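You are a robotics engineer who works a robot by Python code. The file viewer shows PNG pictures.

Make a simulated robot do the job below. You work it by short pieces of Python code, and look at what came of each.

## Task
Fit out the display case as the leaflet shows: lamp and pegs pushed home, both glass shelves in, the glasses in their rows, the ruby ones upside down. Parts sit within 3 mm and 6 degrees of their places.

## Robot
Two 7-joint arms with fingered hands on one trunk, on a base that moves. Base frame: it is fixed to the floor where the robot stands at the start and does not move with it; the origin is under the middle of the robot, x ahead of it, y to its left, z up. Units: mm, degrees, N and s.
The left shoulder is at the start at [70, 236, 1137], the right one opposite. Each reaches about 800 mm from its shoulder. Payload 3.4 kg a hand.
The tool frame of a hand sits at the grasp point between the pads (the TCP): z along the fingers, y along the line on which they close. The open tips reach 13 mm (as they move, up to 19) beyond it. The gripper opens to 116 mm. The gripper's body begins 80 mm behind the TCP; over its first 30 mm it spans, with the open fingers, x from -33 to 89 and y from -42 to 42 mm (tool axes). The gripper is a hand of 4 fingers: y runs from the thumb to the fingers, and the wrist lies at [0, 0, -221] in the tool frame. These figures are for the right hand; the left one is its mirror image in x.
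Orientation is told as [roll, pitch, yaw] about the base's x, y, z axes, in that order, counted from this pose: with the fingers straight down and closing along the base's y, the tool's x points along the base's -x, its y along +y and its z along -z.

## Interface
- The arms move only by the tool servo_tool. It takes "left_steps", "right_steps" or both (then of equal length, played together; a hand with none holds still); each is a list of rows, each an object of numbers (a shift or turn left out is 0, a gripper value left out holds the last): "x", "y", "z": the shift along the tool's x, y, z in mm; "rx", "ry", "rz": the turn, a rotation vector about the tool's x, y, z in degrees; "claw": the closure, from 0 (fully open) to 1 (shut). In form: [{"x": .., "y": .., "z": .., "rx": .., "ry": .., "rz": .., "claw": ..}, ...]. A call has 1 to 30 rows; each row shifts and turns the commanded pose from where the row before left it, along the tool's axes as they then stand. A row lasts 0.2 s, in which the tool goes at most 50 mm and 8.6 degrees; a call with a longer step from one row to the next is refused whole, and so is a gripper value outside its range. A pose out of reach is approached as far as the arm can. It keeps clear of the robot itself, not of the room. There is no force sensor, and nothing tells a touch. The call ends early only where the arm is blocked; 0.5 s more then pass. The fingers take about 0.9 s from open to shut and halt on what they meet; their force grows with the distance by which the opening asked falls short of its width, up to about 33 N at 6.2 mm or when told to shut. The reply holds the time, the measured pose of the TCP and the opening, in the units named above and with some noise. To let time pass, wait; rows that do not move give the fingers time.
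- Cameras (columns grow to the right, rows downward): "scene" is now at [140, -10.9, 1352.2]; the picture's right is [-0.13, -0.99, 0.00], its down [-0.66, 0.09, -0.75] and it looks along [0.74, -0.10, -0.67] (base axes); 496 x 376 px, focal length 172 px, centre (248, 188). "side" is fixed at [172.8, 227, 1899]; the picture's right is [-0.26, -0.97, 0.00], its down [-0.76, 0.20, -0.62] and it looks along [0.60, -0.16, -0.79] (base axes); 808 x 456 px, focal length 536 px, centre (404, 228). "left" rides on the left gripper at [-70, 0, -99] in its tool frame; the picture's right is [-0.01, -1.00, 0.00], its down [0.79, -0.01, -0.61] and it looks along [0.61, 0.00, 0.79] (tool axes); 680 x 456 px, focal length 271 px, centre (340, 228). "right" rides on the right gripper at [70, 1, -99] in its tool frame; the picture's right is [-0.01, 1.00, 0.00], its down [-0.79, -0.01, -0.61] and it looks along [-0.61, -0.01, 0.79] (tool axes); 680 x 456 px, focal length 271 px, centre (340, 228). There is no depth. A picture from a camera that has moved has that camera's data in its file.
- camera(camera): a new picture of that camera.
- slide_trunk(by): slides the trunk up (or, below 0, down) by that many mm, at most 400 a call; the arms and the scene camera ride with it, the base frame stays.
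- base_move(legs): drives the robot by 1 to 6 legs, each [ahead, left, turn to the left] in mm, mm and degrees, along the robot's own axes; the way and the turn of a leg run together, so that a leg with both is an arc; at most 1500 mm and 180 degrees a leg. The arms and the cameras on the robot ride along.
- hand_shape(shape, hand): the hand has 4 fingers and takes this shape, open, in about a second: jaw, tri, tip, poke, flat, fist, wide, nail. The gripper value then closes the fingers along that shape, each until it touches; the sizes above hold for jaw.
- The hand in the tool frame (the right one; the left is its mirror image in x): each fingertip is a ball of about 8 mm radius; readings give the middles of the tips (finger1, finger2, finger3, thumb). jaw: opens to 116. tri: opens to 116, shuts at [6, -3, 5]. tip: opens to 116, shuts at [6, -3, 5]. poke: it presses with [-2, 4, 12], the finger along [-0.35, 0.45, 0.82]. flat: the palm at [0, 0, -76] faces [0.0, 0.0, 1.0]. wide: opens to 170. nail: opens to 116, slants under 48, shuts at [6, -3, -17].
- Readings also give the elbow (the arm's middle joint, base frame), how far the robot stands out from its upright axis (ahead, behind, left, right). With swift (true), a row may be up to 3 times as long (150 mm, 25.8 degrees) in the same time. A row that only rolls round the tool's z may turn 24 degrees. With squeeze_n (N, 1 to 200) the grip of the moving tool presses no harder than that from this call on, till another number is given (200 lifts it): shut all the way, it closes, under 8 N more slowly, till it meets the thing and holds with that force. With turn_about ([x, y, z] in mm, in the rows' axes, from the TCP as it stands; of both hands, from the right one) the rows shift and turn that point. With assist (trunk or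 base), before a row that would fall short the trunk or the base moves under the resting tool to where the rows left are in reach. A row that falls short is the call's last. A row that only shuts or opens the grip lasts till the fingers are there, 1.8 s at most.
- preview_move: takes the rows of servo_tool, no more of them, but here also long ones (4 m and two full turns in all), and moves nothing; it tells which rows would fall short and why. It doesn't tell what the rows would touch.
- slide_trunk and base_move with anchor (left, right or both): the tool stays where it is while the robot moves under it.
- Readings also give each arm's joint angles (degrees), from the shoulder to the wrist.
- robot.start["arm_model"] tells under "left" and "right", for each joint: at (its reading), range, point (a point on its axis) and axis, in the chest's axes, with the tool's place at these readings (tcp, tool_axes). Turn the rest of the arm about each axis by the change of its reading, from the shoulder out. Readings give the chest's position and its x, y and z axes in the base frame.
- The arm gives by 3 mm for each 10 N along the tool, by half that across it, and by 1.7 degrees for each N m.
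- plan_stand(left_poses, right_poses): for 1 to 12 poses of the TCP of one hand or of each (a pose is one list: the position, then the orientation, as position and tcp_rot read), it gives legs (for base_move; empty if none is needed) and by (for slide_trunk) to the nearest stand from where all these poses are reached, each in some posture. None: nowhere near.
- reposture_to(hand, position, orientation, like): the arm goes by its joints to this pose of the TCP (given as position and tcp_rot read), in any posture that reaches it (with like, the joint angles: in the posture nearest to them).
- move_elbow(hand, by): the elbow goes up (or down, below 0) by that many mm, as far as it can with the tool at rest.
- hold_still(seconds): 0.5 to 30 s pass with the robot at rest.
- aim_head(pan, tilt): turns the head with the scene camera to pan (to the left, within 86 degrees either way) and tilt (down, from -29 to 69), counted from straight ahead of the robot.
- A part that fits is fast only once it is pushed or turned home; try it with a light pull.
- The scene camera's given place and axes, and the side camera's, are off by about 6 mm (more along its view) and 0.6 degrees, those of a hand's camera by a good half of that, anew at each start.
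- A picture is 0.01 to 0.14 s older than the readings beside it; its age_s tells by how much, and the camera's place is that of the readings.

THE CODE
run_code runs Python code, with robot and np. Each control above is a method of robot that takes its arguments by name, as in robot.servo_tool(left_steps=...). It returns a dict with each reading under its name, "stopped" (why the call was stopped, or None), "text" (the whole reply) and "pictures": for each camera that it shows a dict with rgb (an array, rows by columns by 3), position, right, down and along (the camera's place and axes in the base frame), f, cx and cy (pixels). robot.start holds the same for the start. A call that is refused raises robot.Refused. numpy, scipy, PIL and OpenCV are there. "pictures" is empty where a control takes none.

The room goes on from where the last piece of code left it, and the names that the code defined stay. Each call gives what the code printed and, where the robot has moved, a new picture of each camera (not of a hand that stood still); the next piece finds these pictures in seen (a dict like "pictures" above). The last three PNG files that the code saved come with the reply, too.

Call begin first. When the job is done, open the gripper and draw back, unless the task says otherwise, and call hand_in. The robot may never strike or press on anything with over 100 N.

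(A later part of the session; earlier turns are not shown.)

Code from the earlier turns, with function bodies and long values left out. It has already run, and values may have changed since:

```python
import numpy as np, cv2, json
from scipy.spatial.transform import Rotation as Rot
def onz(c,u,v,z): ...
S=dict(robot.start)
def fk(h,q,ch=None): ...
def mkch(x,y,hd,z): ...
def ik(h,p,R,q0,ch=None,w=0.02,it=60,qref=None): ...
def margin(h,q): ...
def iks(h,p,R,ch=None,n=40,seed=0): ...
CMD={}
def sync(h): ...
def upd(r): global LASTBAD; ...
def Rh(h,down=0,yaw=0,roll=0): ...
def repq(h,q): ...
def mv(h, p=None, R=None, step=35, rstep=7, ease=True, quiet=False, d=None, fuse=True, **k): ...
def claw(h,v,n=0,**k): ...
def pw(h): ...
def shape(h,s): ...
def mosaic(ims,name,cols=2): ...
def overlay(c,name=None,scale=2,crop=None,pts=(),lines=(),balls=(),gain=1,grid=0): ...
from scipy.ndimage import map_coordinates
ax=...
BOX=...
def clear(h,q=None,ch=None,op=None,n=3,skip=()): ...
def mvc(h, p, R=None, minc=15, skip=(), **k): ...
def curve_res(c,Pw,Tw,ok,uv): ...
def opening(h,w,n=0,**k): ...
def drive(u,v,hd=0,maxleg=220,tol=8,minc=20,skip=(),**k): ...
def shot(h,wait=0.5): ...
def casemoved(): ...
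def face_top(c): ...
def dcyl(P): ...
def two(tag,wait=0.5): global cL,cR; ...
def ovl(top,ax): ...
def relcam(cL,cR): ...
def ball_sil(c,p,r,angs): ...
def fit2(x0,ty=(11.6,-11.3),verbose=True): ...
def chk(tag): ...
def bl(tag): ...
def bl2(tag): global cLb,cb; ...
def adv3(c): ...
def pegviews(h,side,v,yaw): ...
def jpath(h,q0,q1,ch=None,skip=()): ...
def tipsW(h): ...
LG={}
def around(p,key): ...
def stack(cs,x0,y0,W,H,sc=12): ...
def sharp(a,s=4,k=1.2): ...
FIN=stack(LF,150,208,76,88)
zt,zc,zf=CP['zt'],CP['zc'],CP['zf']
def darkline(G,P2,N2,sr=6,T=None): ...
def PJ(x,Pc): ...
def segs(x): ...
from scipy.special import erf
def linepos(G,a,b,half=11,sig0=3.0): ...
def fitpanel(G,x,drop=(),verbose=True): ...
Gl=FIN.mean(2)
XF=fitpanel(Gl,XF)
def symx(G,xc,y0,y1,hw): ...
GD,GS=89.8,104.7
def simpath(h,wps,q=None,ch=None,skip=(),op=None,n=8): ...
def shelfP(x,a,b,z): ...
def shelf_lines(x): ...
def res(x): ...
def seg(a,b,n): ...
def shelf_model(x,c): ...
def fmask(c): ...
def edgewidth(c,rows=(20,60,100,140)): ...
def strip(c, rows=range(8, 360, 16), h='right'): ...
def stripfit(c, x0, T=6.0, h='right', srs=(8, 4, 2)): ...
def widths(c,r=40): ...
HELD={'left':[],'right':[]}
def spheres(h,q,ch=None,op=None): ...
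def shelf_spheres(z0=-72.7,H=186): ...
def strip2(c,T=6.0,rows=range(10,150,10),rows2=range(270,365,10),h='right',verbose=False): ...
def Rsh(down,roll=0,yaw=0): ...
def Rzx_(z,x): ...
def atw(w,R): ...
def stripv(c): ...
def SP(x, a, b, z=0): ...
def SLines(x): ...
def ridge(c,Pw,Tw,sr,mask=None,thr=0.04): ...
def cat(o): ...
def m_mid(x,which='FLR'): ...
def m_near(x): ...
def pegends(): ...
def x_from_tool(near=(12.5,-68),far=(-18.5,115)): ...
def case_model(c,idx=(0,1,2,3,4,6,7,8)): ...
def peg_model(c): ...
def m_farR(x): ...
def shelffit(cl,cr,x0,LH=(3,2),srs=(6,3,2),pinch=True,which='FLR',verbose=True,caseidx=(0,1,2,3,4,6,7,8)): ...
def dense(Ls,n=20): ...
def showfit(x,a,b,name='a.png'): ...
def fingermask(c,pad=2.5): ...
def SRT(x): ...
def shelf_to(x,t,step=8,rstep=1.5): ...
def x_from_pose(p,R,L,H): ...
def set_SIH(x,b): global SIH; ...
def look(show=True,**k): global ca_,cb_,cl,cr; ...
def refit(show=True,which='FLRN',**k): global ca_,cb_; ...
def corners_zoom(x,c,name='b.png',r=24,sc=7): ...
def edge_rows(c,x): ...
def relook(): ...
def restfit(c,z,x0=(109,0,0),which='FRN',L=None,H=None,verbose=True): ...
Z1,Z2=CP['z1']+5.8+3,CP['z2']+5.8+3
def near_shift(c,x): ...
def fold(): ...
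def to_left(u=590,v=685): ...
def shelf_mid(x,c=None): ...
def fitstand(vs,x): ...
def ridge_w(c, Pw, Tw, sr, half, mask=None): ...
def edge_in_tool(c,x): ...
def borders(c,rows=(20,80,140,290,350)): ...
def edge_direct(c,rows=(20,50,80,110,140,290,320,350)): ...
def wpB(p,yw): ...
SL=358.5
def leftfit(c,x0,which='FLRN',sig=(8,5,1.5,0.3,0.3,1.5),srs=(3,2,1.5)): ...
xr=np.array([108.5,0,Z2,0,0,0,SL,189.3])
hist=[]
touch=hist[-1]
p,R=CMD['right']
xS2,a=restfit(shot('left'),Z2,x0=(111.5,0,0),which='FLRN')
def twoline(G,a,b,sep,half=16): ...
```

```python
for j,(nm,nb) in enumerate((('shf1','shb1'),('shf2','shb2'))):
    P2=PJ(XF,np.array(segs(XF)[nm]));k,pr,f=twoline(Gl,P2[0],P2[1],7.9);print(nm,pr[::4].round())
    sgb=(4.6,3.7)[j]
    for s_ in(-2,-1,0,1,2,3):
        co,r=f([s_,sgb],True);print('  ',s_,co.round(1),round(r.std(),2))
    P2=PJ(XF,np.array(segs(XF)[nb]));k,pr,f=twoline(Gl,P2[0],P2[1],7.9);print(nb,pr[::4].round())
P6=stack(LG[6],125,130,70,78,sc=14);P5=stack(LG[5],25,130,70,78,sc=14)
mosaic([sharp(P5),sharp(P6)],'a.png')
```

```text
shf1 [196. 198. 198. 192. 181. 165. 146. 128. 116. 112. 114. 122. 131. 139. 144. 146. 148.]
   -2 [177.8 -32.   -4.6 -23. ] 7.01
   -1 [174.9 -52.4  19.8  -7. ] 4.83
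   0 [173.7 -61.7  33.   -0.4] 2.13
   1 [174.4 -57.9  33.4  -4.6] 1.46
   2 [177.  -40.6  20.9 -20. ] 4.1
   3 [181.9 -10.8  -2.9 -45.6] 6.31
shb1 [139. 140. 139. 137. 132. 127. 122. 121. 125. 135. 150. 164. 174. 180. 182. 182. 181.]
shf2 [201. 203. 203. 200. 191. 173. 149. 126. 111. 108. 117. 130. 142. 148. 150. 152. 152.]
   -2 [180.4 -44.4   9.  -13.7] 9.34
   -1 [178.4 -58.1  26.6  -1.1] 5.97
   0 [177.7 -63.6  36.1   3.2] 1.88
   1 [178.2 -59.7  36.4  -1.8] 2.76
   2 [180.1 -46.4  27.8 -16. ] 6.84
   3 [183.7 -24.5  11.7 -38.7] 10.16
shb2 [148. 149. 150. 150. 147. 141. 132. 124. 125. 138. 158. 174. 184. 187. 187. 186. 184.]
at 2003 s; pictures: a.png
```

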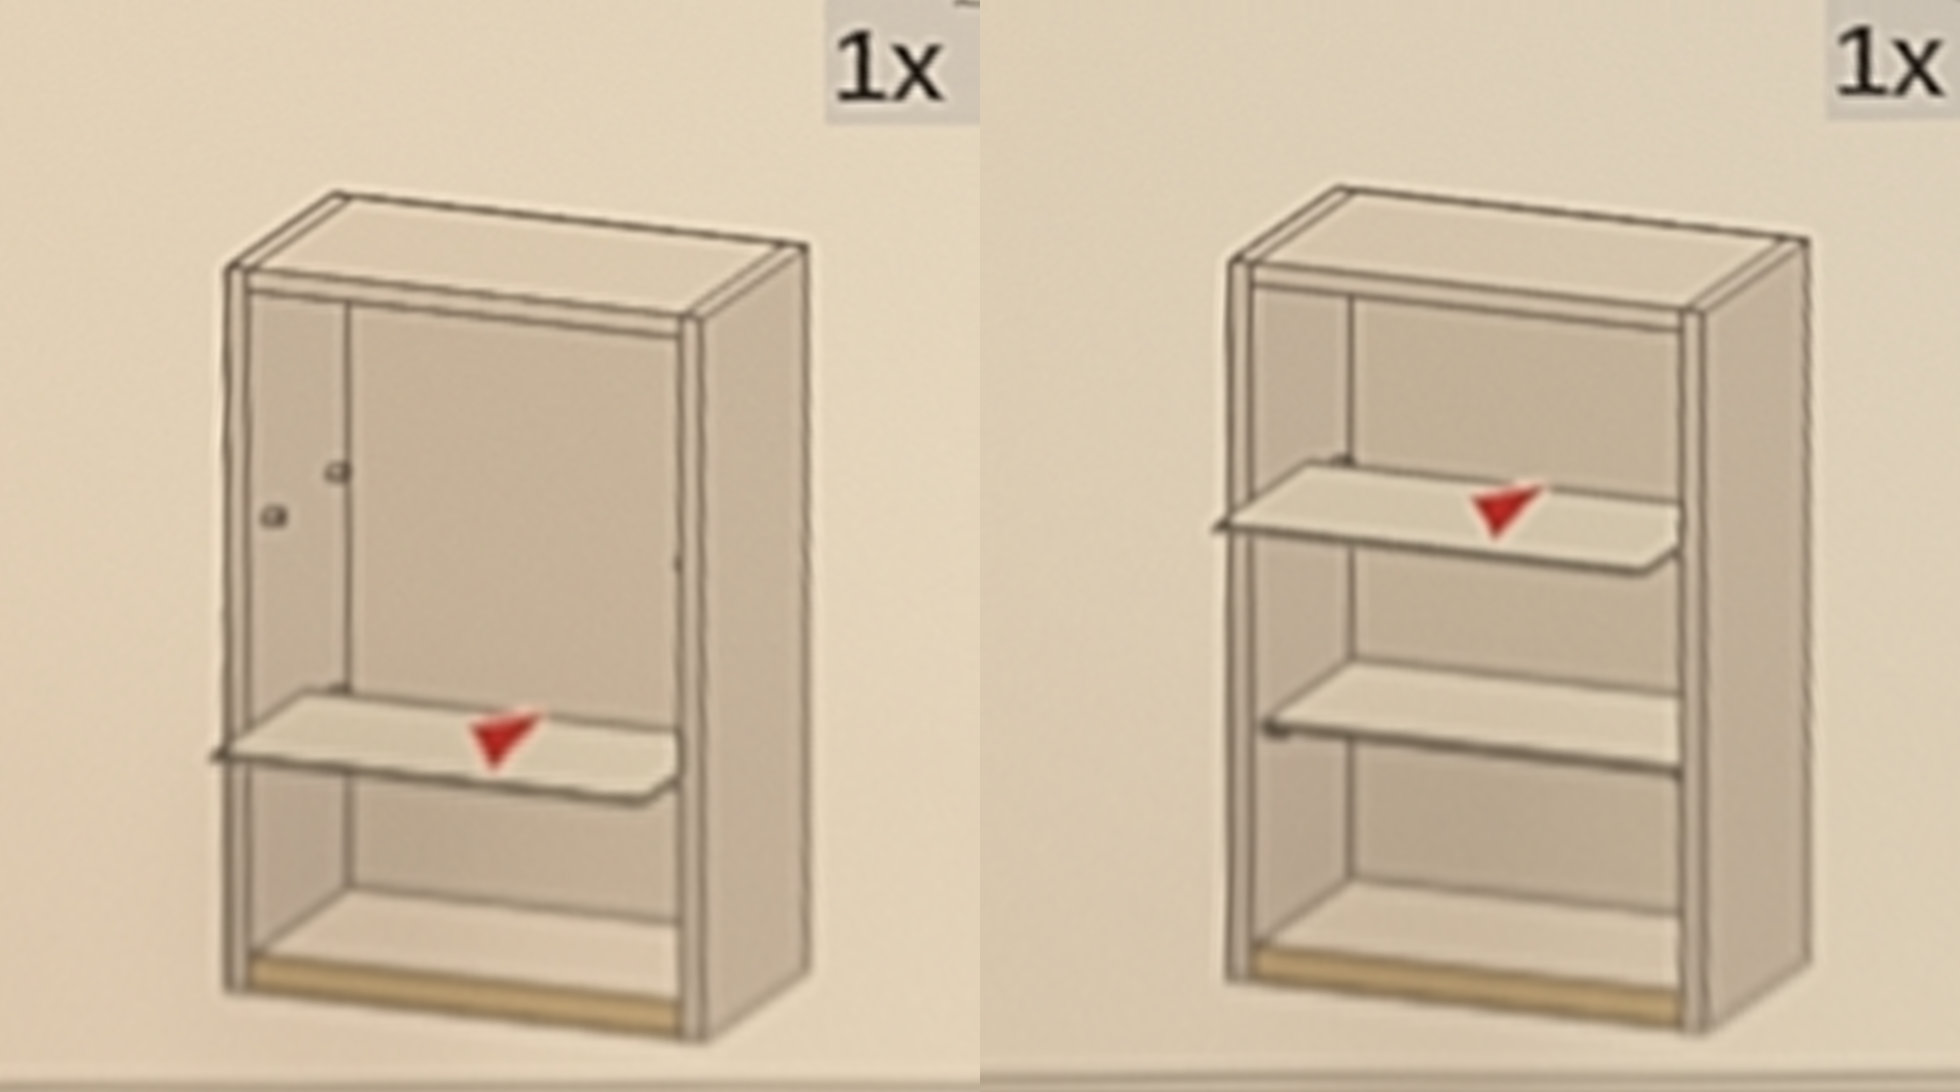

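```python
def panel(cs,x0,y0):
    P=stack(cs,x0,y0,70,78,sc=14);G=P.mean(2)
    # register the finished-case model by an affine search on the outline
    Gh=G/cv2.GaussianBlur(G,(0,0),12);Gh=cv2.GaussianBlur(Gh,(0,0),2)
    keys=['tf','cf','tb','v1','v2','v3','v4','v5','s1','s4','s5','bb'];Q=np.vstack([PJ(XF,np.linspace(*segs(XF)[k],15)) for k in keys]);c0=np.array([457.,544])
    best=(9,)
    for s in np.arange(0.86,1.0,0.01):
        for dx in range(-60,160,4):
            for dy in range(-40,140,4):
                q=np.round((Q-c0)*s+c0+[dx,dy]).astype(int)
                if q[:,1].max()>=G.shape[0] or q[:,0].max()>=G.shape[1]:continue
                v=Gh[q[:,1],q[:,0]].mean()
                if v<best[0]:best=(v,s,dx,dy)
    v,s,dx,dy=best;x=XF.copy();M=x[:8].reshape(2,4)*s;M[:,3]=(XF[[3,7]]-c0)*s+c0+[dx,dy];x[:8]=M.ravel();print(best)
    return P,G,x
for k,x0_ in((7,228),(8,330)):
    P,G,x=panel(LG[k],x0_,130);x=fitpanel(G,x,drop=('ib2','ib3','shf1') if k==8 else ('ib2',),verbose=False)
    z=[x[14]+(x[13]-x[16])*0.2705,x[15]+(x[13]-x[16])*0.2705];print(k,'gap direct %.1f'%(x[16]-x[13]),'equal-spacing gap %.1f'%(((z[1]-z[0])-(z[0]-zf))/0.2705))
```

```text
(np.float32(0.9020077), np.float64(0.93), 32, 52)
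[[0.4763, -1.1927, -0.0008, 490.7172], [-0.3498, -0.1287, -1.2323, 594.4159]] [-3.01  0.35 -0.1 ]
Do,s0,s1,zs1,zs2,Di,zb [ 210.39   15.72  203.29  949.62 1129.27  206.15  742.08]
7 gap direct 2.9 equal-spacing gap 4.8
(np.float32(0.90684783), np.float64(0.93), 16, 64)
[[0.4729, -1.182, -0.0007, 472.0075], [-0.3455, -0.1267, -1.2205, 607.5845]] [-2.12  0.22  0.06]
Do,s0,s1,zs1,zs2,Di,zb [ 211.96   16.6   201.75  949.13 1129.22  206.15  742.62]
8 gap direct 4.4 equal-spacing gap 9.8
at 2003 s; pictures: none, as the robot has not moved
```

```python
def left_shift(c,x):
    P,T=seg(SP(x,-0.9,1),SP(x,-0.2,1),30);ok,uv=ridge(c,P,T,4);r=np.median(curve_res(c,P,T,ok,uv));r2=np.median(curve_res(c,P+[0,1,0],T,ok,uv))
    P,T=seg(SP(x,-0.9,-1),SP(x,0.6,-1),30);ok,uv=ridge(c,P,T,4);q=np.median(curve_res(c,P,T,ok,uv));q2=np.median(curve_res(c,P+[0,1,0],T,ok,uv))
    return np.round([r/(r-r2),q/(q-q2)],2)
c=relook();print(near_shift(c,xr),left_shift(c,xr))
mv('right',d=[100,0,0],step=25,quiet=True);mv('right',d=[50,0,0],step=10)
opening('right',18);claw('right',1,squeeze_n=15);c=relook();print(near_shift(c,xr),left_shift(c,xr))
for i in range(4):
    n_,l_=near_shift(c,xr).mean(),left_shift(c,xr).mean();dd=np.array([(touch-2.8)-n_,-l_,0])
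    if abs(dd).max()<0.45:break
    mv('right',d=np.clip(dd,-2,2),step=2,quiet=True);c=relook();print(near_shift(c,xr),left_shift(c,xr))
```

```text
[4.92 4.03] [-1.46 -1.64]
right -> [ 669.7  -265.29 1125.53] err [0.4 0.2 2.2] [-0.14 -0.27  0.29] q [ 33   8 -20  84 -26 -25  42] open 40.0
right opening 18.2 [[19.1, 17.8, 5.3], [-18.7, 18.0, 4.8], [-19.3, -17.6, 4.2], [18.7, -17.9, 4.6]]
right opening 1.6 [[19.0, 6.5, 4.9], [-19.6, 8.6, 5.4], [-19.1, -7.7, 4.9], [19.3, -8.4, 4.2]]
[4.62 3.91] [-1.6  -2.12]
[3.19 2.62] [ 0.14 -0.69]
at 2013 s; pictures: scene, right, side
```

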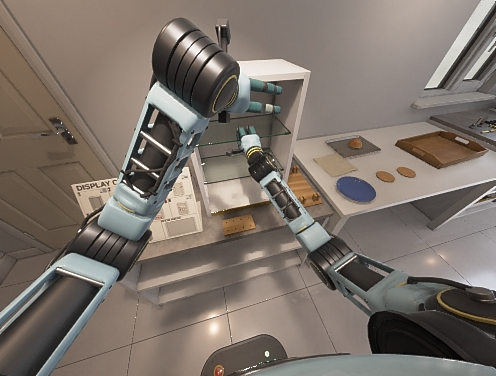

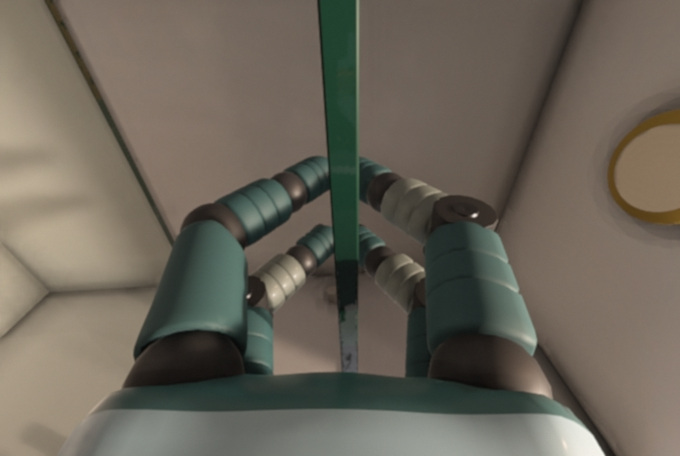

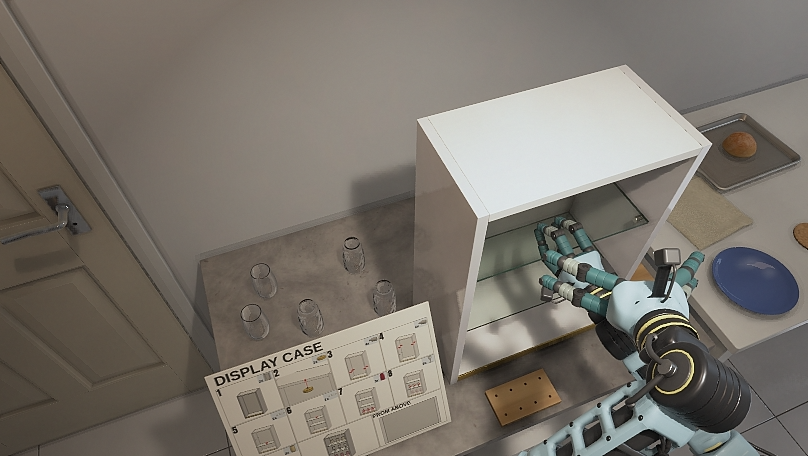

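```python
opening('right',22);opening('right',40);mv('right',d=[-45,0,0],step=10,quiet=True);mv('right',d=[-105,0,0],step=25)
c=relook();print(near_shift(c,xr),left_shift(c,xr),touch)
xS2,a=restfit(shot('left'),Z2,x0=(110.5,0,0),which='FLRN')
upd(robot.slide_trunk(by=-180));sync('left');sync('right');print(pw('left'),pw('right'),clear('left'),clear('right'))
xS1,a=restfit(shot('left'),Z1,x0=(110.5,0,0),which='FRN');corners_zoom(xS1,a);cfix=a;xr=np.array([110.65,0,Z1,0,0,0,SL,189.3]);print(near_shift(a,xr),left_shift(a,xr))
```

```text
right opening 22.7 [[18.1, 19.2, 4.4], [-19.4, 19.2, 5.6], [-18.9, -19.0, 4.4], [19.2, -20.1, 6.0]]
right opening 39.4 [[19.7, 27.9, 3.7], [-19.5, 27.5, 4.5], [-19.3, -27.9, 5.0], [18.3, -28.2, 4.7]]
right -> [ 518.17 -263.43 1125.53] err [-0.6  0.   1.9] [-0.15 -0.07  0.  ] q [  7  15 -20 123 -28 -39  40] open 39.4
[3.55 2.94] [-0.28 -0.22] 5.529999999999999
rest fit: near 16.4 far 205.4 lateral -0.2 yaw -0.18 H 189.0 [-0.24 -0.43  0.41  0.06  0.01  0.04]
[ 471.35 -204.77 1130.6 ] [ 517.58 -262.78  947.1 ] [(87, 'tip', 'caseL'), (93, 'tip', 'shelf2'), (110, 'tip', 'pegLF2')] [(84, 'tip', 'shelf1'), (126, 'finger', 'block'), (153, 'hand', 'table')]
rest fit: near 16.6 far 205.9 lateral 0.2 yaw -0.06 H 189.3 [ 0.09 -0.52 -0.46  0.12 -0.   -0.09]
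[0.74 0.43] [ 1. -0.]
at 2023 s; pictures: scene, right, left, side, b.png
```

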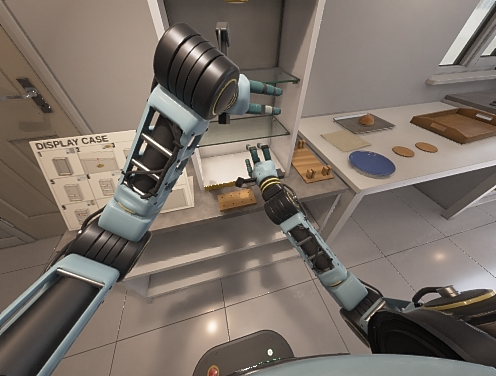

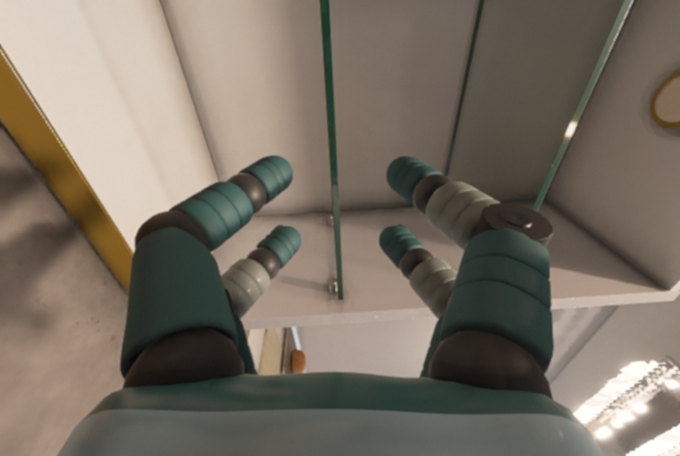

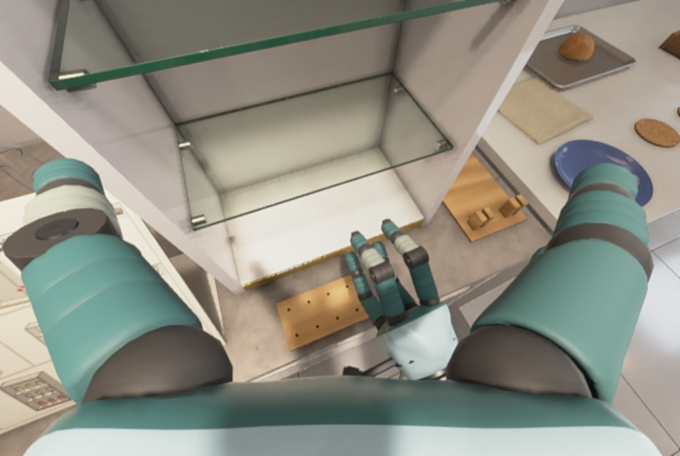

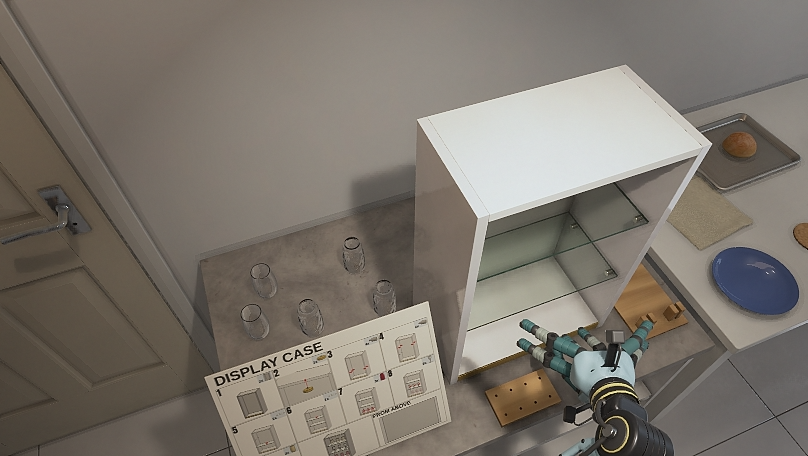

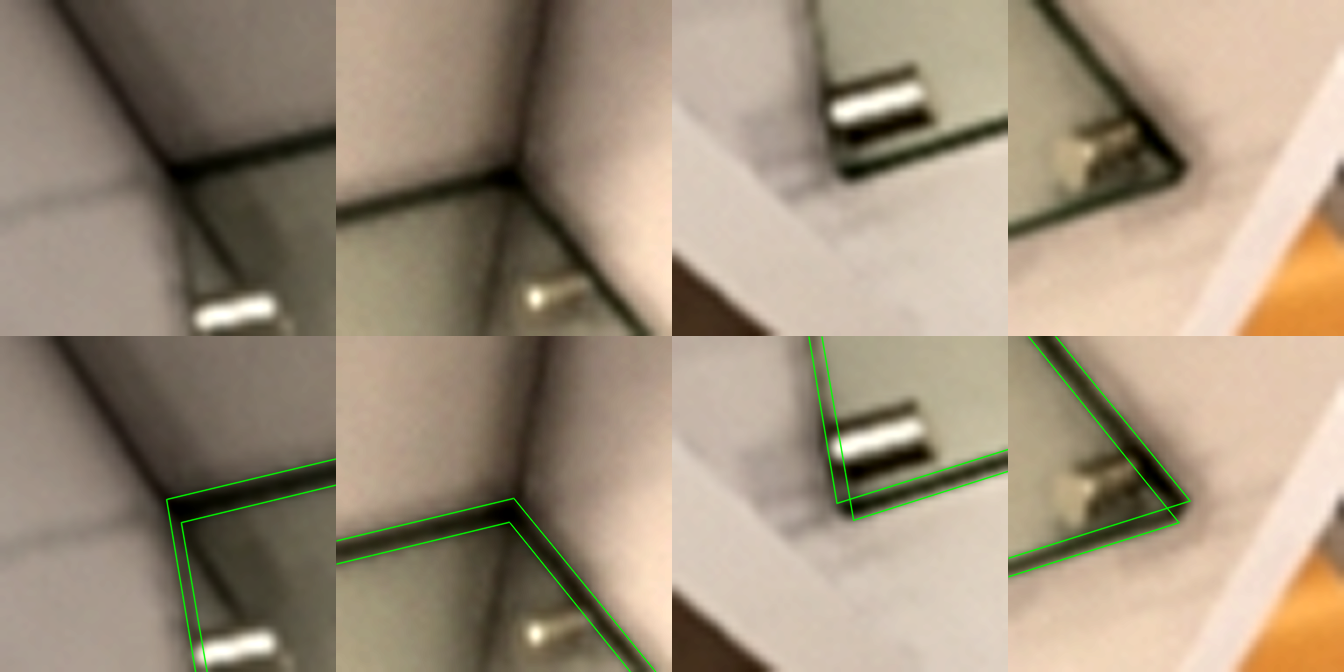

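```python
shape('left','jaw')
mvc('left',[480,60,1080],Rh('left',20,-10),step=45)
mvc('right',[480,-340,960],Rh('right',15,0,-40),step=30);opening('right',116)
fold()
def to_left(u=600,v=700):
    drive(-250,668,0);drive(100,665,0);drive(300,676,0);drive(450,688,0);drive(u,v,0)
to_left(600,705)
def profile(xc,zb,ys):
    o=[]
    for y in ys:
        pr=Gl[y-1:y+2].mean(0);pr=pr-cv2.GaussianBlur(pr[None],(0,0),6)[0];k=np.arange(3,46,0.25);v=np.interp(xc+k,np.arange(len(pr)),pr)+np.interp(xc-k,np.arange(len(pr)),pr)
        o.append((round((PJ(XF,np.array([[GD,0,zb]]))[0,1]-y)/1.3168),round(k[v.argmin()]/1.3724,1)))
    return o
print('ruby',profile(453,zf,range(768,900,8)));print('amber',profile(451.8,1130.1,range(302,428,8)));print('stem',profile(452.6,950.2,range(512,660,8)))
mosaic([overlay(dict(rgb=sharp(FIN)),None,4,crop=(400,y,505,y+175),grid=10) for y in(745,495,275)],'a.png',cols=3)
print([PJ(XF,np.array([[GD,0,z]]))[0] for z in(zf,950.2,1130.1)])
```

```text
left jaw open 115.9 [[-18.9, 67.9, 3.8], [18.9, 66.7, 4.4], [18.4, -67.2, 3.9], [-19.4, -67.1, 4.5]]
left -> [ 480.   60. 1080.] err [-2.8  0.7 -2.1] [0.03 0.4  0.21] q [ 44  20 -17 130  19 -96 114] open 115.8
   clear [(126, 'tip', 'caseL'), (151, 'tip', 'shelf2'), (160, 'tip', 'leaf8')] elbow [194. 224. 891.]
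right -> [ 480. -340.  960.] err [ 1.  -0.6 -1. ] [-0.24 -0.02 -0.05] q [  8   6   0 136   2 -69  55] open 39.7
   clear [(119, 'tip', 'shelf1'), (124, 'tip', 'caseR'), (145, 'tip', 'pegRF1')] elbow [  62. -366.  793.]
right opening 115.6 [[18.5, 65.8, 5.3], [-18.5, 66.4, 4.9], [-19.3, -65.4, 6.3], [19.2, -65.9, 3.9]]
base [-280.1  -94.6    0. ] legs 1 t 2033.5 clear (117, 'tip', 'caseR', 'right')
chest [-275.1   -98.29 1427.1 ]
((166, 'tip', 'table'), 308) ((300, 'tip', 'caseT'), 64)
left at [-135.28  165.08  633.8 ] err [ 0.3 -0.3  2.9] [-0.02  0.25  0.2 ] q [-2.1, 2.7, -7.2, 10.6, 34.1, 1.5, -26.7]
right at [  -6.78 -669.03 1119.4 ] err [ 0.4 -0.8 -0.9] [ 0.09 -0.02 -0.05] q [-25.1, 4.5, 49.3, 133.1, 7.8, -80.3, 113.4]
[351.0, 263.0, 305.0, 632.0]
base [-252.1  667.1   -0.1] legs 4 t 2052.8 clear (25, 'box', 'cab', 'left')
base [ 95.8 667.5  -0.2] legs 2 t 2056.9 clear (26, 'box', 'cab', 'left')
base [294.9 670.9   0.1] legs 2 t 2060.1 clear (25, 'box', 'cab', 'left')
base [453.5 689.8  -0.4] legs 1 t 2062.1 clear (91, 'tip', 'leaf9', 'right')
base [601.6 699.8   0.2] legs 1 t 2064.0 clear (90, 'tip', 'leaf9', 'right')
ruby [(97, np.float64(16.0)), (91, np.float64(18.9)), (85, np.float64(21.9)), (78, np.float64(23.3)), (72, np.float64(24.0)), (66, np.float64(24.8)), (60, np.float64(25.5)), (54, np.float64(26.2)), (48, np.float64(26.2)), (42, np.float64(26.2)), (36, np.float64(26.2)), (30, np.float64(26.2)), (24, np.float64(26.2)), (18, np.float64(26.2)), (12, np.float64(26.2)), (6, np.float64(26.2)), (-1, np.float64(25.5))]
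amber [(92, np.float64(20.2)), (85, np.float64(23.5)), (79, np.float64(25.0)), (73, np.float64(25.7)), (67, np.float64(26.4)), (61, np.float64(26.8)), (55, np.float64(27.5)), (49, np.float64(27.9)), (43, np.float64(28.2)), (37, np.float64(28.2)), (31, np.float64(27.9)), (25, np.float64(27.9)), (19, np.float64(27.1)), (13, np.float64(25.7)), (7, np.float64(23.5)), (0, np.float64(19.1))]
stem [(112, np.float64(19.5)), (106, np.float64(23.0)), (100, np.float64(23.9)), (94, np.float64(23.9)), (87, np.float64(24.2)), (81, np.float64(23.7)), (75, np.float64(23.0)), (69, np.float64(20.9)), (63, np.float64(17.9)), (57, np.float64(14.2)), (51, np.float64(2.6)), (45, np.float64(4.2)), (39, np.float64(4.2)), (33, np.float64(2.2)), (27, np.float64(2.2)), (21, np.float64(2.2)), (15, np.float64(2.2)), (9, np.float64(3.1)), (2, np.float64(23.7))]
[array([453.45, 895.34]), array([452.73, 659.2 ]), array([452.01, 422.58])]
at 2064 s; pictures: scene, right, left, side, a.png
```

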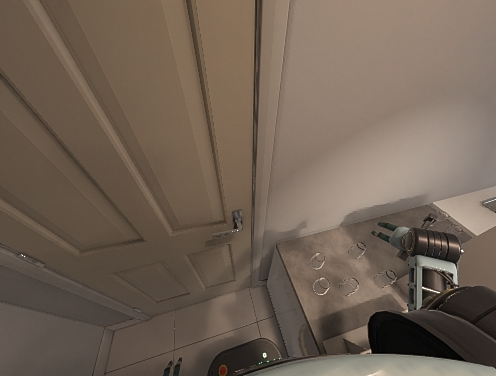

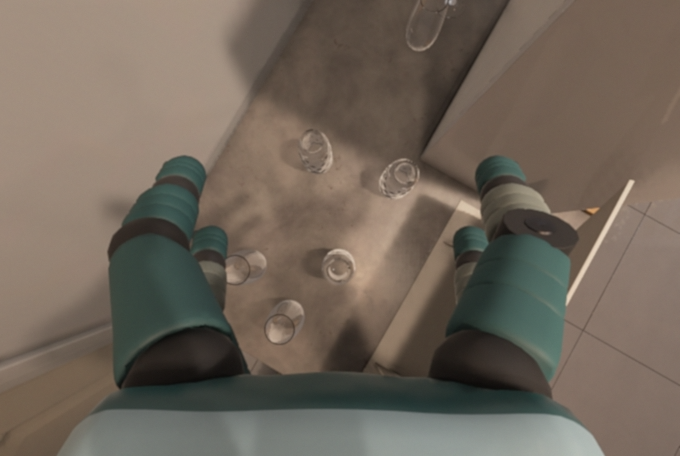

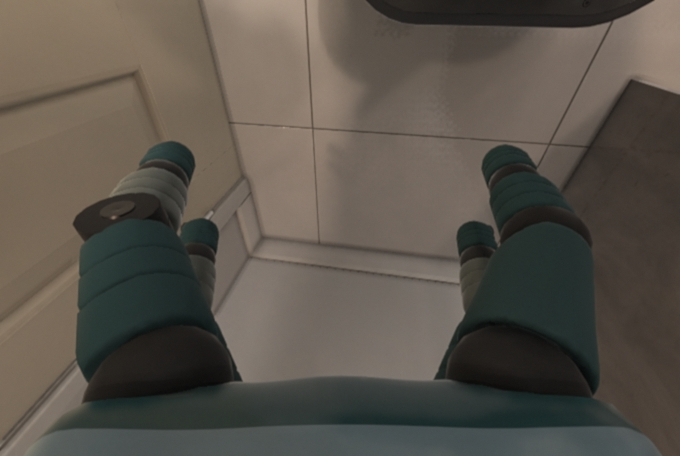

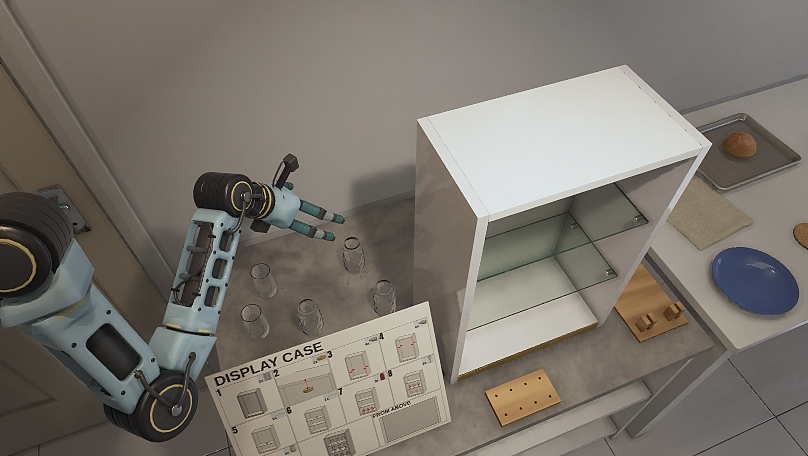

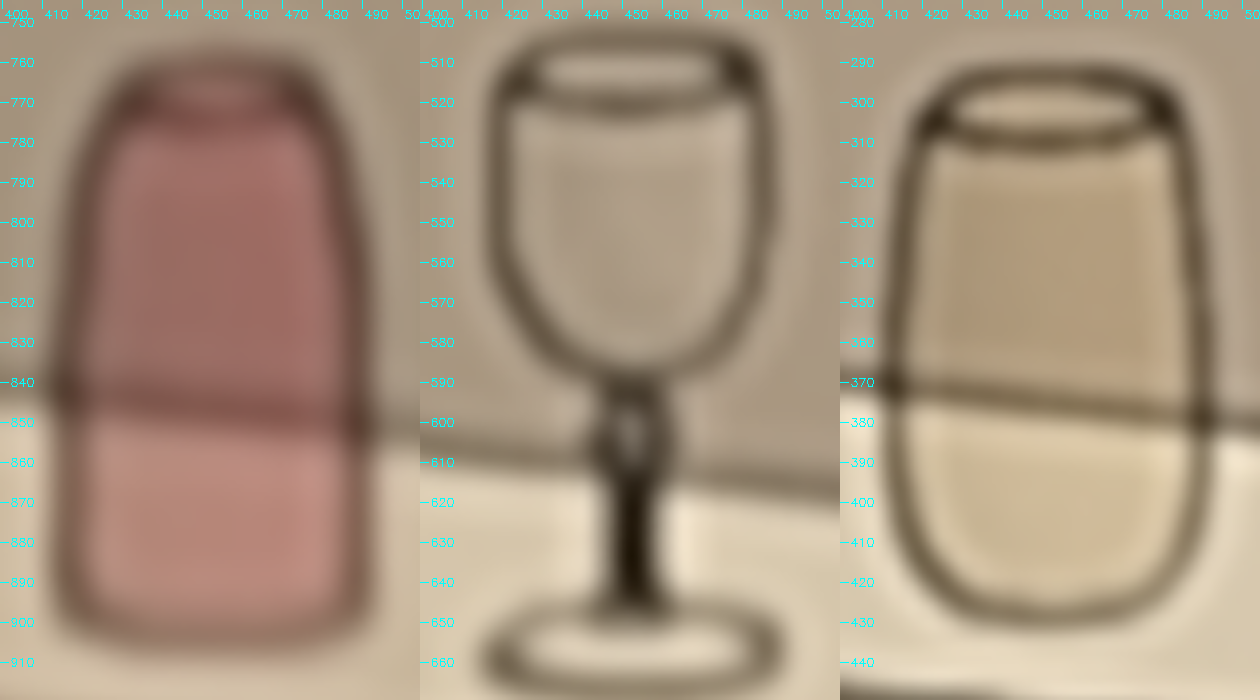

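```python
PROF={'ru':[(0,26.5),(25,27),(50,26.8),(60,26),(72,24.5),(85,22),(91,19.5),(96,16.5)],'am':[(0,18),(7,23.5),(13,26),(25,28.2),(40,28.6),(55,27.8),(67,26.6),(79,25.2),(92,23.5)],'st':[(0,25),(2,25),(5,5),(10,3),(33,3),(41,5.5),(50,4),(53,10),(57,14.5),(63,18.2),(69,21.2),(75,23.2),(87,24.5),(100,24.2),(111,23.5)]}
GP={'ru1':(982,38),'ru2':(849,186),'ru3':(834,8),'am1':(983,265),'am2':(880,306),'am3':(928,-258),'st1':(913,-354),'st2':(934,-487),'st3':(1018,-518)}
GP={k:np.array([*v,743.]) for k,v in GP.items()}
CYL=dict(GP)
for k in list(GP): BOX.pop(k,None)
def clear(h,q=None,ch=None,op=None,n=3,skip=()):
    q=S[h+'_joint angles'] if q is None else q;o=spheres(h,q,ch,op);Pn=np.array([x[1] for x in o]);rr=np.array([x[2] for x in o]);out=[]
    for k,b in BOX.items():
        if k in skip:continue
        lo,hi=np.array(b[0::2]),np.array(b[1::2]);d=np.linalg.norm(np.maximum(0,np.maximum(lo-Pn,Pn-hi)),axis=1)-rr;j=d.argmin();out.append((round(float(d[j])),o[j][0],k))
    for k,p in GP.items():
        if k in skip or p is None:continue
        H=PROF[k[:2]][-1][0]+2;r=max(x[1] for x in PROF[k[:2]])+0.5
        d=np.hypot(np.maximum(0,np.hypot(Pn[:,0]-p[0],Pn[:,1]-p[1])-r),np.maximum(0,np.maximum(p[2]-Pn[:,2],Pn[:,2]-p[2]-H)))-rr;j=d.argmin();out.append((round(float(d[j])),o[j][0],k))
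    return sorted(out)[:n]
def gpose(p,yw,down=15,hz=48,back=0,up=0,h='right'):
    R=Rh(h,down,yw);return np.array([p[0],p[1],p[2]+hz+up])-R[:,2]*4.5-back*np.array([np.cos(np.radians(yw)),np.sin(np.radians(yw)),0]),R
for bu,zc_ in((790,1280),(720,1280),(790,1200)):
    ch=mkch(bu,708,0,zc_);print(bu,zc_)
    q0=ik('right',[900,200,980],Rh('right',45,-85),[-19,6,46,115,-9,-83,140],ch)[0]
    simpath('right',[gpose(GP['am2'],-90,25,back=30,up=110),gpose(GP['am2'],-90,back=70),gpose(GP['am2'],-90),gpose(GP['am2'],-90,up=120),gpose([1075,330,743],-65,up=120),gpose([1075,330,743],-65),gpose([1075,330,743],-65,back=60)],q=q0,ch=ch,skip=('am2','table'),op=80)
```

```text
790 1280
[880. 340. 903.] e 65.5 q [-63. -22.  -2. 142. -69. -76. 171.] elbow [ 645.  575. 1140.] (52, 'tip', 'am1')
[880. 380. 792.] e 124.4 q [-52. -22.   1. 120. -70. -74. 171.] elbow [ 676.  574. 1101.] (32, 'tip', 'am1')
[880. 310. 792.] e 122.0 q [-50. -22.  14. 119. -64. -63. 171.] elbow [ 681.  568. 1093.] (-7, 'tip', 'am1')
[880. 310. 912.] e 101.5 q [-59. -22.   2. 139. -74. -75. 171.] elbow [ 655.  573. 1125.] (-7, 'tip', 'am1')
[1073.  334.  912.] e 69.9 q [-43. -22.  -0. 126. -86. -52. 171.] elbow [ 705.  574. 1076.] (3, 'finger', 'frame')
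[1073.  334.  792.] e 64.1 q [-34. -22.  10. 108. -79. -44. 171.] elbow [ 737.  569. 1053.] (3, 'finger', 'frame')
[1048.  388.  792.] e 79.0 q [-41. -22.   0. 111. -82. -52. 171.] elbow [ 715.  574. 1069.] (-6, 'finger', 'frame')
720 1280
[880. 340. 903.] e 44.2 q [-50. -22.  -3. 135. -75. -79. 171.] elbow [ 613.  575. 1095.] (46, 'elbow', 'leaf9')
[880. 380. 792.] e 108.7 q [-41. -22.   0. 114. -76. -77. 171.] elbow [ 643.  574. 1070.] (43, 'tip', 'am1')
[880. 310. 792.] e 106.5 q [-39. -22.  13. 114. -70. -66. 171.] elbow [ 649.  568. 1063.] (1, 'tip', 'am1')
[880. 310. 912.] e 86.8 q [-47. -22.   1. 132. -81. -77. 171.] elbow [ 622.  573. 1086.] (1, 'tip', 'am1')
[1073.  334.  912.] e 49.7 q [-29. -22.   3. 115. -89. -54. 171.] elbow [ 691.  573. 1043.] (3, 'finger', 'frame')
[1073.  334.  792.] e 55.5 q [-22. -22.  13.  99. -83. -46. 171.] elbow [ 719.  568. 1032.] (3, 'finger', 'frame')
[1048.  388.  792.] e 67.8 q [-28. -22.   2. 102. -84. -54. 171.] elbow [ 694.  573. 1042.] (-1, 'finger', 'frame')
790 1200
[880. 340. 903.] e 99.7 q [-65. -22. -13. 143. -88. -84. 171.] elbow [ 642.  580. 1068.] (2, 'elbow', 'leaf9')
[880. 380. 792.] e 106.5 q [-65. -22.  -9. 136. -77. -76. 171.] elbow [ 642.  578. 1068.] (40, 'tip', 'am1')
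[880. 310. 792.] e 104.4 q [-65. -22.   5. 138. -66. -65. 171.] elbow [ 640.  571. 1066.] (6, 'tip', 'am1')
[880. 310. 912.] e 85.3 q [-65. -22.  -7. 143. -89. -80. 171.] elbow [ 641.  577. 1067.] (4, 'tip', 'am1')
[1073.  334.  912.] e 61.8 q [-48. -18.  -8. 137. -90. -59. 171.] elbow [ 683.  559. 1006.] (2, 'finger', 'frame')
[1073.  334.  792.] e 40.4 q [-41. -22.   3. 120. -84. -50. 171.] elbow [715. 573. 988.] (2, 'finger', 'frame')
[1048.  388.  792.] e 55.8 q [-46. -22.  -8. 122. -88. -59. 171.] elbow [ 696.  578. 1005.] (-6, 'finger', 'frame')
at 2064 s; pictures: none, as the robot has not moved
```

```python
BOX['frame']=(1115,1150,420,1600,0,2200)
picks={'am2':(GP['am2'],-90,('am2',)),'put':([1072,335,743],-62,('am2',)),'ru2':(GP['ru2'],-90,('am2','ru2')),'ru3':(GP['ru3'],-90,('am2','ru2','ru3')),'ru1':(GP['ru1'],-60,('am2','ru2','ru3','ru1'))}
for bu,hd,zc_ in((790,0,1300),(700,0,1300),(620,0,1300),(790,0,1200)):
    ch=mkch(bu,708,hd,zc_);print(bu,hd,zc_)
    for k,(p,yw,sk) in picks.items():
        sol=iks('right',*gpose(p,yw),ch,n=14);sol=[(min(margin('right',q).min(),clear('right',q,ch,80,1,sk+('table',))[0][0]),q) for q in sol];sol.sort(key=lambda s:-s[0])
        print('  ',k,[(round(s),q.round().tolist()) for s,q in sol[:1]],clear('right',sol[0][1],ch,80,2,sk+('table',)) if sol else None)
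```

```text
790 0 1300
   am2 [(23, [-43.0, 4.0, -13.0, 88.0, -75.0, -92.0, -133.0])] [(28, 'tip', 'am1'), (29, 'elbow', 'leaf9')]
   put [(16, [-12.0, 30.0, -52.0, 84.0, -54.0, -99.0, -138.0])] [(17, 'finger', 'frame'), (20, 'tip', 'wall')]
   ru2 [(10, [23.0, 51.0, -124.0, 88.0, 20.0, -105.0, -75.0])] [(49, 'finger', 'am1'), (69, 'finger', 'leafbase')]
   ru3 [(24, [-26.0, 1.0, 54.0, 67.0, -103.0, -29.0, -131.0])] [(32, 'elbow', 'leaf9'), (38, 'fore', 'leaf7')]
   ru1 [(16, [-4.0, -7.0, 82.0, 67.0, -57.0, 26.0, 141.0])] [(26, 'wrist', 'am1'), (108, 'fore', 'leaf7')]
700 0 1300
   am2 [(14, [-31.0, -9.0, 0.0, 84.0, -87.0, -82.0, -144.0])] [(28, 'tip', 'am1'), (59, 'elbow', 'leaf9')]
   put [(17, [3.0, 27.0, -55.0, 74.0, -46.0, -95.0, -142.0])] [(17, 'finger', 'frame'), (20, 'tip', 'wall')]
   ru2 [(13, [39.0, 47.0, -132.0, 86.0, 29.0, -102.0, -81.0])] [(49, 'finger', 'am1'), (69, 'finger', 'leafbase')]
   ru3 [(23, [28.0, -0.0, 122.0, 65.0, -67.0, 26.0, 120.0])] [(55, 'finger', 'leafbase'), (55, 'tip', 'caseL')]
   ru1 [(18, [8.0, -5.0, 82.0, 63.0, -58.0, 22.0, 131.0])] [(26, 'wrist', 'am1'), (80, 'elbow', 'leaf7')]
620 0 1300
   am2 [(6, [-16.0, -17.0, 12.0, 75.0, -97.0, -76.0, -149.0])] [(28, 'tip', 'am1'), (80, 'tip', 'ru2')]
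   put [(17, [10.0, 15.0, -42.0, 57.0, -55.0, -83.0, -147.0])] [(17, 'finger', 'frame'), (20, 'tip', 'wall')]
   ru2 [(13, [38.0, 47.0, -118.0, 79.0, 23.0, -102.0, -96.0])] [(49, 'finger', 'am1'), (69, 'finger', 'leafbase')]
   ru3 [(8, [43.0, 51.0, -139.0, 58.0, 29.0, -71.0, -94.0])] [(55, 'finger', 'leafbase'), (55, 'tip', 'caseL')]
   ru1 [(23, [23.0, -0.0, 91.0, 51.0, -62.0, 24.0, 118.0])] [(26, 'wrist', 'am1'), (66, 'elbow', 'leaf9')]
790 0 1200
   am2 [(1, [-60.0, -22.0, 2.0, 116.0, 84.0, 71.0, 32.0])] [(28, 'tip', 'am1'), (80, 'tip', 'ru2')]
   put [(3, [-13.0, 44.0, -55.0, 112.0, -49.0, -112.0, -148.0])] [(17, 'finger', 'frame'), (20, 'tip', 'wall')]
   ru2 [(4, [-56.0, -19.0, 25.0, 116.0, -84.0, -52.0, -151.0])] [(49, 'finger', 'am1'), (51, 'fore', 'leaf7')]
   ru3 [(3, [-19.0, -14.0, 74.0, 96.0, -61.0, -13.0, 169.0])] [(54, 'fore', 'leaf7'), (55, 'finger', 'leafbase')]
   ru1 [(22, [36.0, 85.0, -125.0, 96.0, -26.0, -84.0, -95.0])] [(26, 'wrist', 'am1'), (111, 'tip', 'wall')]
at 2064 s; pictures: none, as the robot has not moved
```

```python
def gpose(p,yw,down=15,hz=48,back=0,up=0,h='left'):
    R=Rh(h,down,yw);return np.array([p[0],p[1],p[2]+hz+up])-R[:,2]*4.5-back*np.array([np.cos(np.radians(yw)),np.sin(np.radians(yw)),0]),R
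picks['am3']=(GP['am3'],-90,('am2','ru2','ru3','ru1','am1','am3'));picks['am1']=(GP['am1'],-90,('am2','ru2','ru3','ru1','am1'))
for bu,bv,zc_ in((680,900,1050),(680,800,1050),(680,700,1050),(680,700,980),(720,690,980)):
    ch=mkch(bu,bv,-90,zc_);print(bu,bv,zc_)
    for k,(p,yw,sk) in picks.items():
        q,e=ik('left',*gpose(p,yw),[10,15,0,110,0,-40,95],ch)
        print('  ',k,round(e),q.round().tolist(),fk('left',q,ch)[2][3].round(),clear('left',q,ch,80,2,sk))
```

```text
680 900 1050
   am2 0 [-3.0, 0.0, -6.0, 112.0, -11.0, -35.0, 101.0] [913. 818. 776.] [(17, 'box', 'table'), (28, 'tip', 'am1')]
   put 0 [-2.0, -6.0, 13.0, 113.0, -26.0, -36.0, 110.0] [892. 814. 777.] [(17, 'finger', 'frame'), (20, 'tip', 'wall')]
   ru2 0 [22.0, -5.0, -6.0, 81.0, -17.0, -29.0, 104.0] [887. 704. 809.] [(17, 'box', 'table'), (49, 'finger', 'am1')]
   ru3 66 [67.0, -19.0, 66.0, 23.0, -90.0, 0.0, 113.0] [849. 583. 955.] [(38, 'box', 'table'), (64, 'tip', 'ru1')]
   ru1 53 [65.0, -4.0, 16.0, 14.0, -91.0, -23.0, 171.0] [905. 572. 960.] [(6, 'wrist', 'am1'), (36, 'box', 'table')]
   am3 315 [61.0, 4.0, -11.0, 30.0, 1.0, -15.0, 98.0] [930. 579. 945.] [(73, 'elbow', 'handle'), (91, 'box', 'table')]
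   am1 0 [5.0, 17.0, -0.0, 102.0, 10.0, -31.0, 97.0] [994. 782. 791.] [(17, 'box', 'table'), (51, 'elbow', 'frame')]
680 800 1050
   am2 0 [-25.0, -0.0, -7.0, 131.0, -14.0, -32.0, 101.0] [912. 822. 790.] [(17, 'box', 'table'), (28, 'tip', 'am1')]
   put 0 [-24.0, -7.0, 14.0, 131.0, -22.0, -34.0, 111.0] [887. 815. 790.] [(17, 'finger', 'frame'), (20, 'tip', 'wall')]
   ru2 0 [1.0, -5.0, -9.0, 107.0, -17.0, -35.0, 102.0] [888. 698. 779.] [(17, 'box', 'table'), (49, 'finger', 'am1')]
   ru3 0 [43.0, -10.0, 1.0, 48.0, -27.0, -17.0, 110.0] [869. 528. 872.] [(17, 'box', 'table'), (55, 'finger', 'leafbase')]
   ru1 0 [43.0, -15.0, 20.0, 51.0, -81.0, -29.0, 150.0] [855. 530. 874.] [(17, 'box', 'table'), (26, 'wrist', 'am1')]
   am3 218 [60.0, 4.0, -10.0, 30.0, 1.0, -14.0, 98.0] [929. 481. 938.] [(60, 'tip', 'caseK'), (60, 'tip', 'caseL')]
   am1 0 [-17.0, 17.0, 6.0, 123.0, 10.0, -31.0, 98.0] [997. 782. 793.] [(17, 'box', 'table'), (48, 'elbow', 'frame')]
680 700 1050
   am2 7 [-51.0, -3.0, -9.0, 143.0, -19.0, -16.0, 101.0] [897. 827. 857.] [(10, 'box', 'table'), (28, 'tip', 'am1')]
   put 5 [-48.0, -13.0, 17.0, 143.0, -18.0, -20.0, 113.0] [862. 812. 849.] [(16, 'box', 'table'), (18, 'finger', 'frame')]
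   ru2 0 [-20.0, -5.0, -11.0, 127.0, -20.0, -33.0, 102.0] [888. 700. 785.] [(17, 'box', 'table'), (49, 'finger', 'am1')]
   ru3 0 [17.0, -8.0, -7.0, 86.0, -20.0, -31.0, 105.0] [876. 524. 801.] [(17, 'box', 'table'), (55, 'finger', 'leafbase')]
   ru1 0 [18.0, -21.0, 13.0, 88.0, -59.0, -32.0, 125.0] [822. 526. 815.] [(17, 'box', 'table'), (26, 'wrist', 'am1')]
   am3 122 [58.0, 3.0, -5.0, 30.0, 1.0, -13.0, 94.0] [927. 386. 929.] [(56, 'box', 'table'), (56, 'finger', 'caseK')]
   am1 0 [-42.0, 15.0, 12.0, 139.0, 11.0, -23.0, 99.0] [992. 788. 837.] [(17, 'box', 'table'), (53, 'elbow', 'frame')]
680 700 980
   am2 52 [-49.0, -10.0, -12.0, 143.0, -31.0, -11.0, 105.0] [863. 816. 783.] [(-17, 'box', 'table'), (31, 'tip', 'am1')]
   put 51 [-43.0, -14.0, 18.0, 143.0, -21.0, -15.0, 114.0] [860. 796. 767.] [(-17, 'box', 'table'), (12, 'tip', 'wall')]
   ru2 0 [-14.0, -2.0, -14.0, 136.0, -19.0, -49.0, 101.0] [897. 670. 709.] [(17, 'box', 'table'), (49, 'finger', 'am1')]
   ru3 0 [22.0, -6.0, -9.0, 95.0, -16.0, -43.0, 103.0] [884. 506. 738.] [(-19, 'fore', 'table'), (55, 'finger', 'leafbase')]
   ru1 0 [21.0, -16.0, 6.0, 96.0, -49.0, -46.0, 118.0] [842. 512. 744.] [(-14, 'fore', 'table'), (26, 'wrist', 'am1')]
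   am3 105 [64.0, 7.0, -21.0, 30.0, 3.0, -16.0, 108.0] [940. 375. 886.] [(40, 'box', 'table'), (54, 'finger', 'caseK')]
   am1 25 [-38.0, 17.0, 18.0, 143.0, 24.0, -29.0, 92.0] [1005.  770.  760.] [(-3, 'box', 'table'), (40, 'elbow', 'frame')]
720 690 980
   am2 45 [-56.0, -19.0, -25.0, 143.0, -57.0, -10.0, 115.0] [855. 818. 816.] [(-17, 'box', 'table'), (38, 'tip', 'am1')]
   put 58 [-49.0, -22.0, 4.0, 143.0, -76.0, -13.0, 155.0] [855. 795. 792.] [(-20, 'hand', 'table'), (17, 'tip', 'am1')]
   ru2 0 [-16.0, -8.0, -21.0, 135.0, -29.0, -48.0, 102.0] [907. 671. 714.] [(17, 'box', 'table'), (49, 'finger', 'am1')]
   ru3 0 [20.0, -11.0, -12.0, 95.0, -24.0, -43.0, 106.0] [896. 504. 739.] [(-19, 'fore', 'table'), (52, 'upper', 'handle')]
   ru1 0 [18.0, -21.0, 2.0, 97.0, -57.0, -46.0, 122.0] [857. 514. 747.] [(-11, 'fore', 'table'), (26, 'wrist', 'am1')]
   am3 96 [63.0, -5.0, 8.0, 30.0, -4.0, -16.0, 86.0] [935. 366. 882.] [(37, 'box', 'table'), (43, 'finger', 'caseK')]
   am1 39 [-39.0, 10.0, 8.0, 143.0, 10.0, -23.0, 93.0] [1005.  769.  753.] [(-17, 'box', 'table'), (40, 'elbow', 'frame')]
at 2064 s; pictures: none, as the robot has not moved
```

```python
drive(650,930,0)
drive(650,930,-45);drive(660,930,-90)
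QH2R=[-12,22,0,20,0,0,0];print(fk('right',QH2R)[0],jpath('right',S['right_joint angles'],QH2R))
qL,e=ik('left',[900,420,1330],Rh('left',25,-90),[0,10,0,120,0,-55,95]);print(qL.round(),e,jpath('left',S['left_joint angles'],qL))
```

```text
base [650.8 932.8  -0.1] legs 2 t 2067.5 clear (118, 'elbow', 'leaf9', 'right')
base [650.2 929.8 -45.4] legs 1 t 2070.1 clear (89, 'tip', 'leaf9', 'right')
base [659.9 929.3 -90.7] legs 1 t 2072.5 clear (86, 'elbow', 'cab', 'right')
[131.96 837.8  687.13] ((77, 'elbow', 'cab'), 142)
[ 10.   9.   0. 143.   5. -88.  97.] 2.370566816378574 ((30, 'tip', 'table'), 235)
at 2072 s; pictures: scene, right, left, side
```

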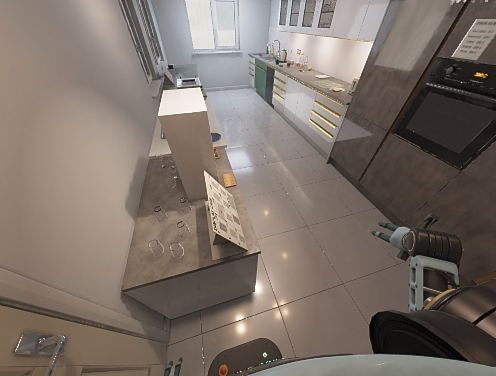

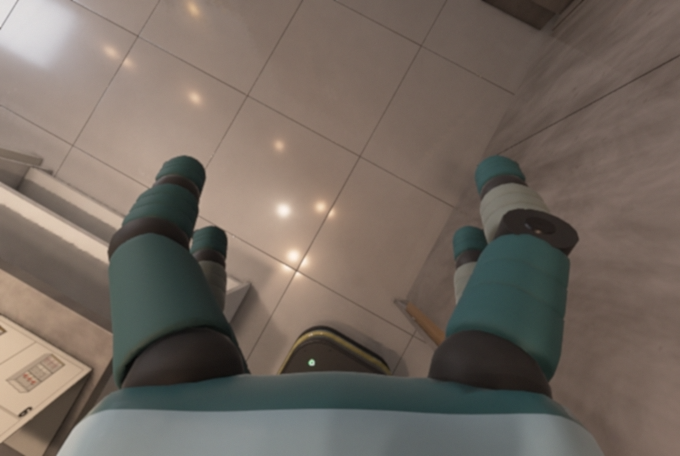

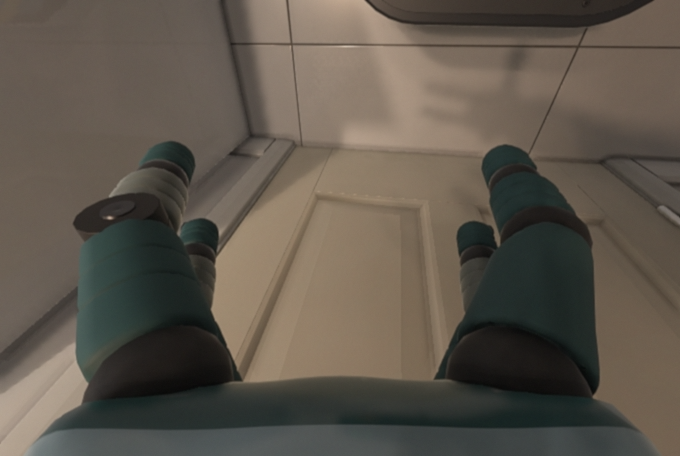

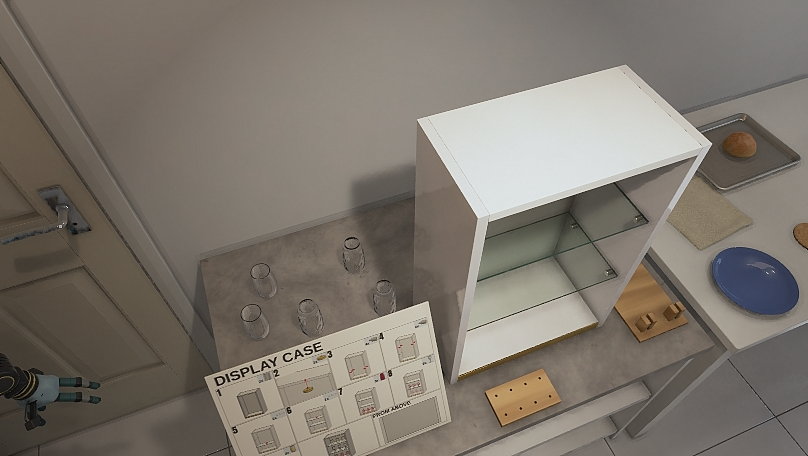

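```python
cs=shot('scene');print('far cabinets',[onz(cs,*k,0) for k in[(330,163),(385,212),(470,285)]])
QF=[0,10,0,130,0,-60,95];qm=[-45,10,0,95,0,-20,50]
for h,a_,b_ in(('left',S['left_joint angles'],qm),('left',qm,QF),('right',S['right_joint angles'],QF)): print(h,jpath(h,a_,b_),fk(h,b_)[0].round())
repq('left',qm);repq('left',QF);repq('right',QF);print(S['stands out'])
```

```text
far cabinets [array([-1195.11,  -965.37,     0.  ]), array([-1253.29,    42.96,     0.  ]), array([-1326.1 ,   872.47,     0.  ])]
left ((79, 'wrist', 'handle'), 41) [951. 702. 811.]
left ((66, 'wrist', 'handle'), 83) [ 920.  371. 1257.]
right ((85, 'elbow', 'cab'), 52) [ 386.  377. 1257.]
left at [950.76 702.69 811.8 ] err [-0.3  0.3  0.5] [ 0.08 -0.36  0.  ] q [-45.3, 8.1, 1.3, 95.2, 1.6, -20.0, 46.2]
!! stopped (left hand) : the arm was blocked; the commanded pose is now the measured one
STOPPED: stopped (left hand): the arm was blocked; the commanded pose is now the measured one
left at [ 917.27  369.94 1210.3 ] err [ -2.7  -0.7 -46.4] [ 4.59 -4.4  -3.63] q [6.1, 51.4, -22.8, 126.8, 0.6, -56.4, 134.8]
right at [ 386.84  375.02 1256.4 ] err [-0.   0.8  0.8] [ 0.1   0.04 -0.3 ] q [-0.2, 9.6, 0.2, 130.5, -0.3, -60.4, 94.8]
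[583.0, 263.0, 521.0, 346.0]
at 2080 s; pictures: scene, right, left, side
```

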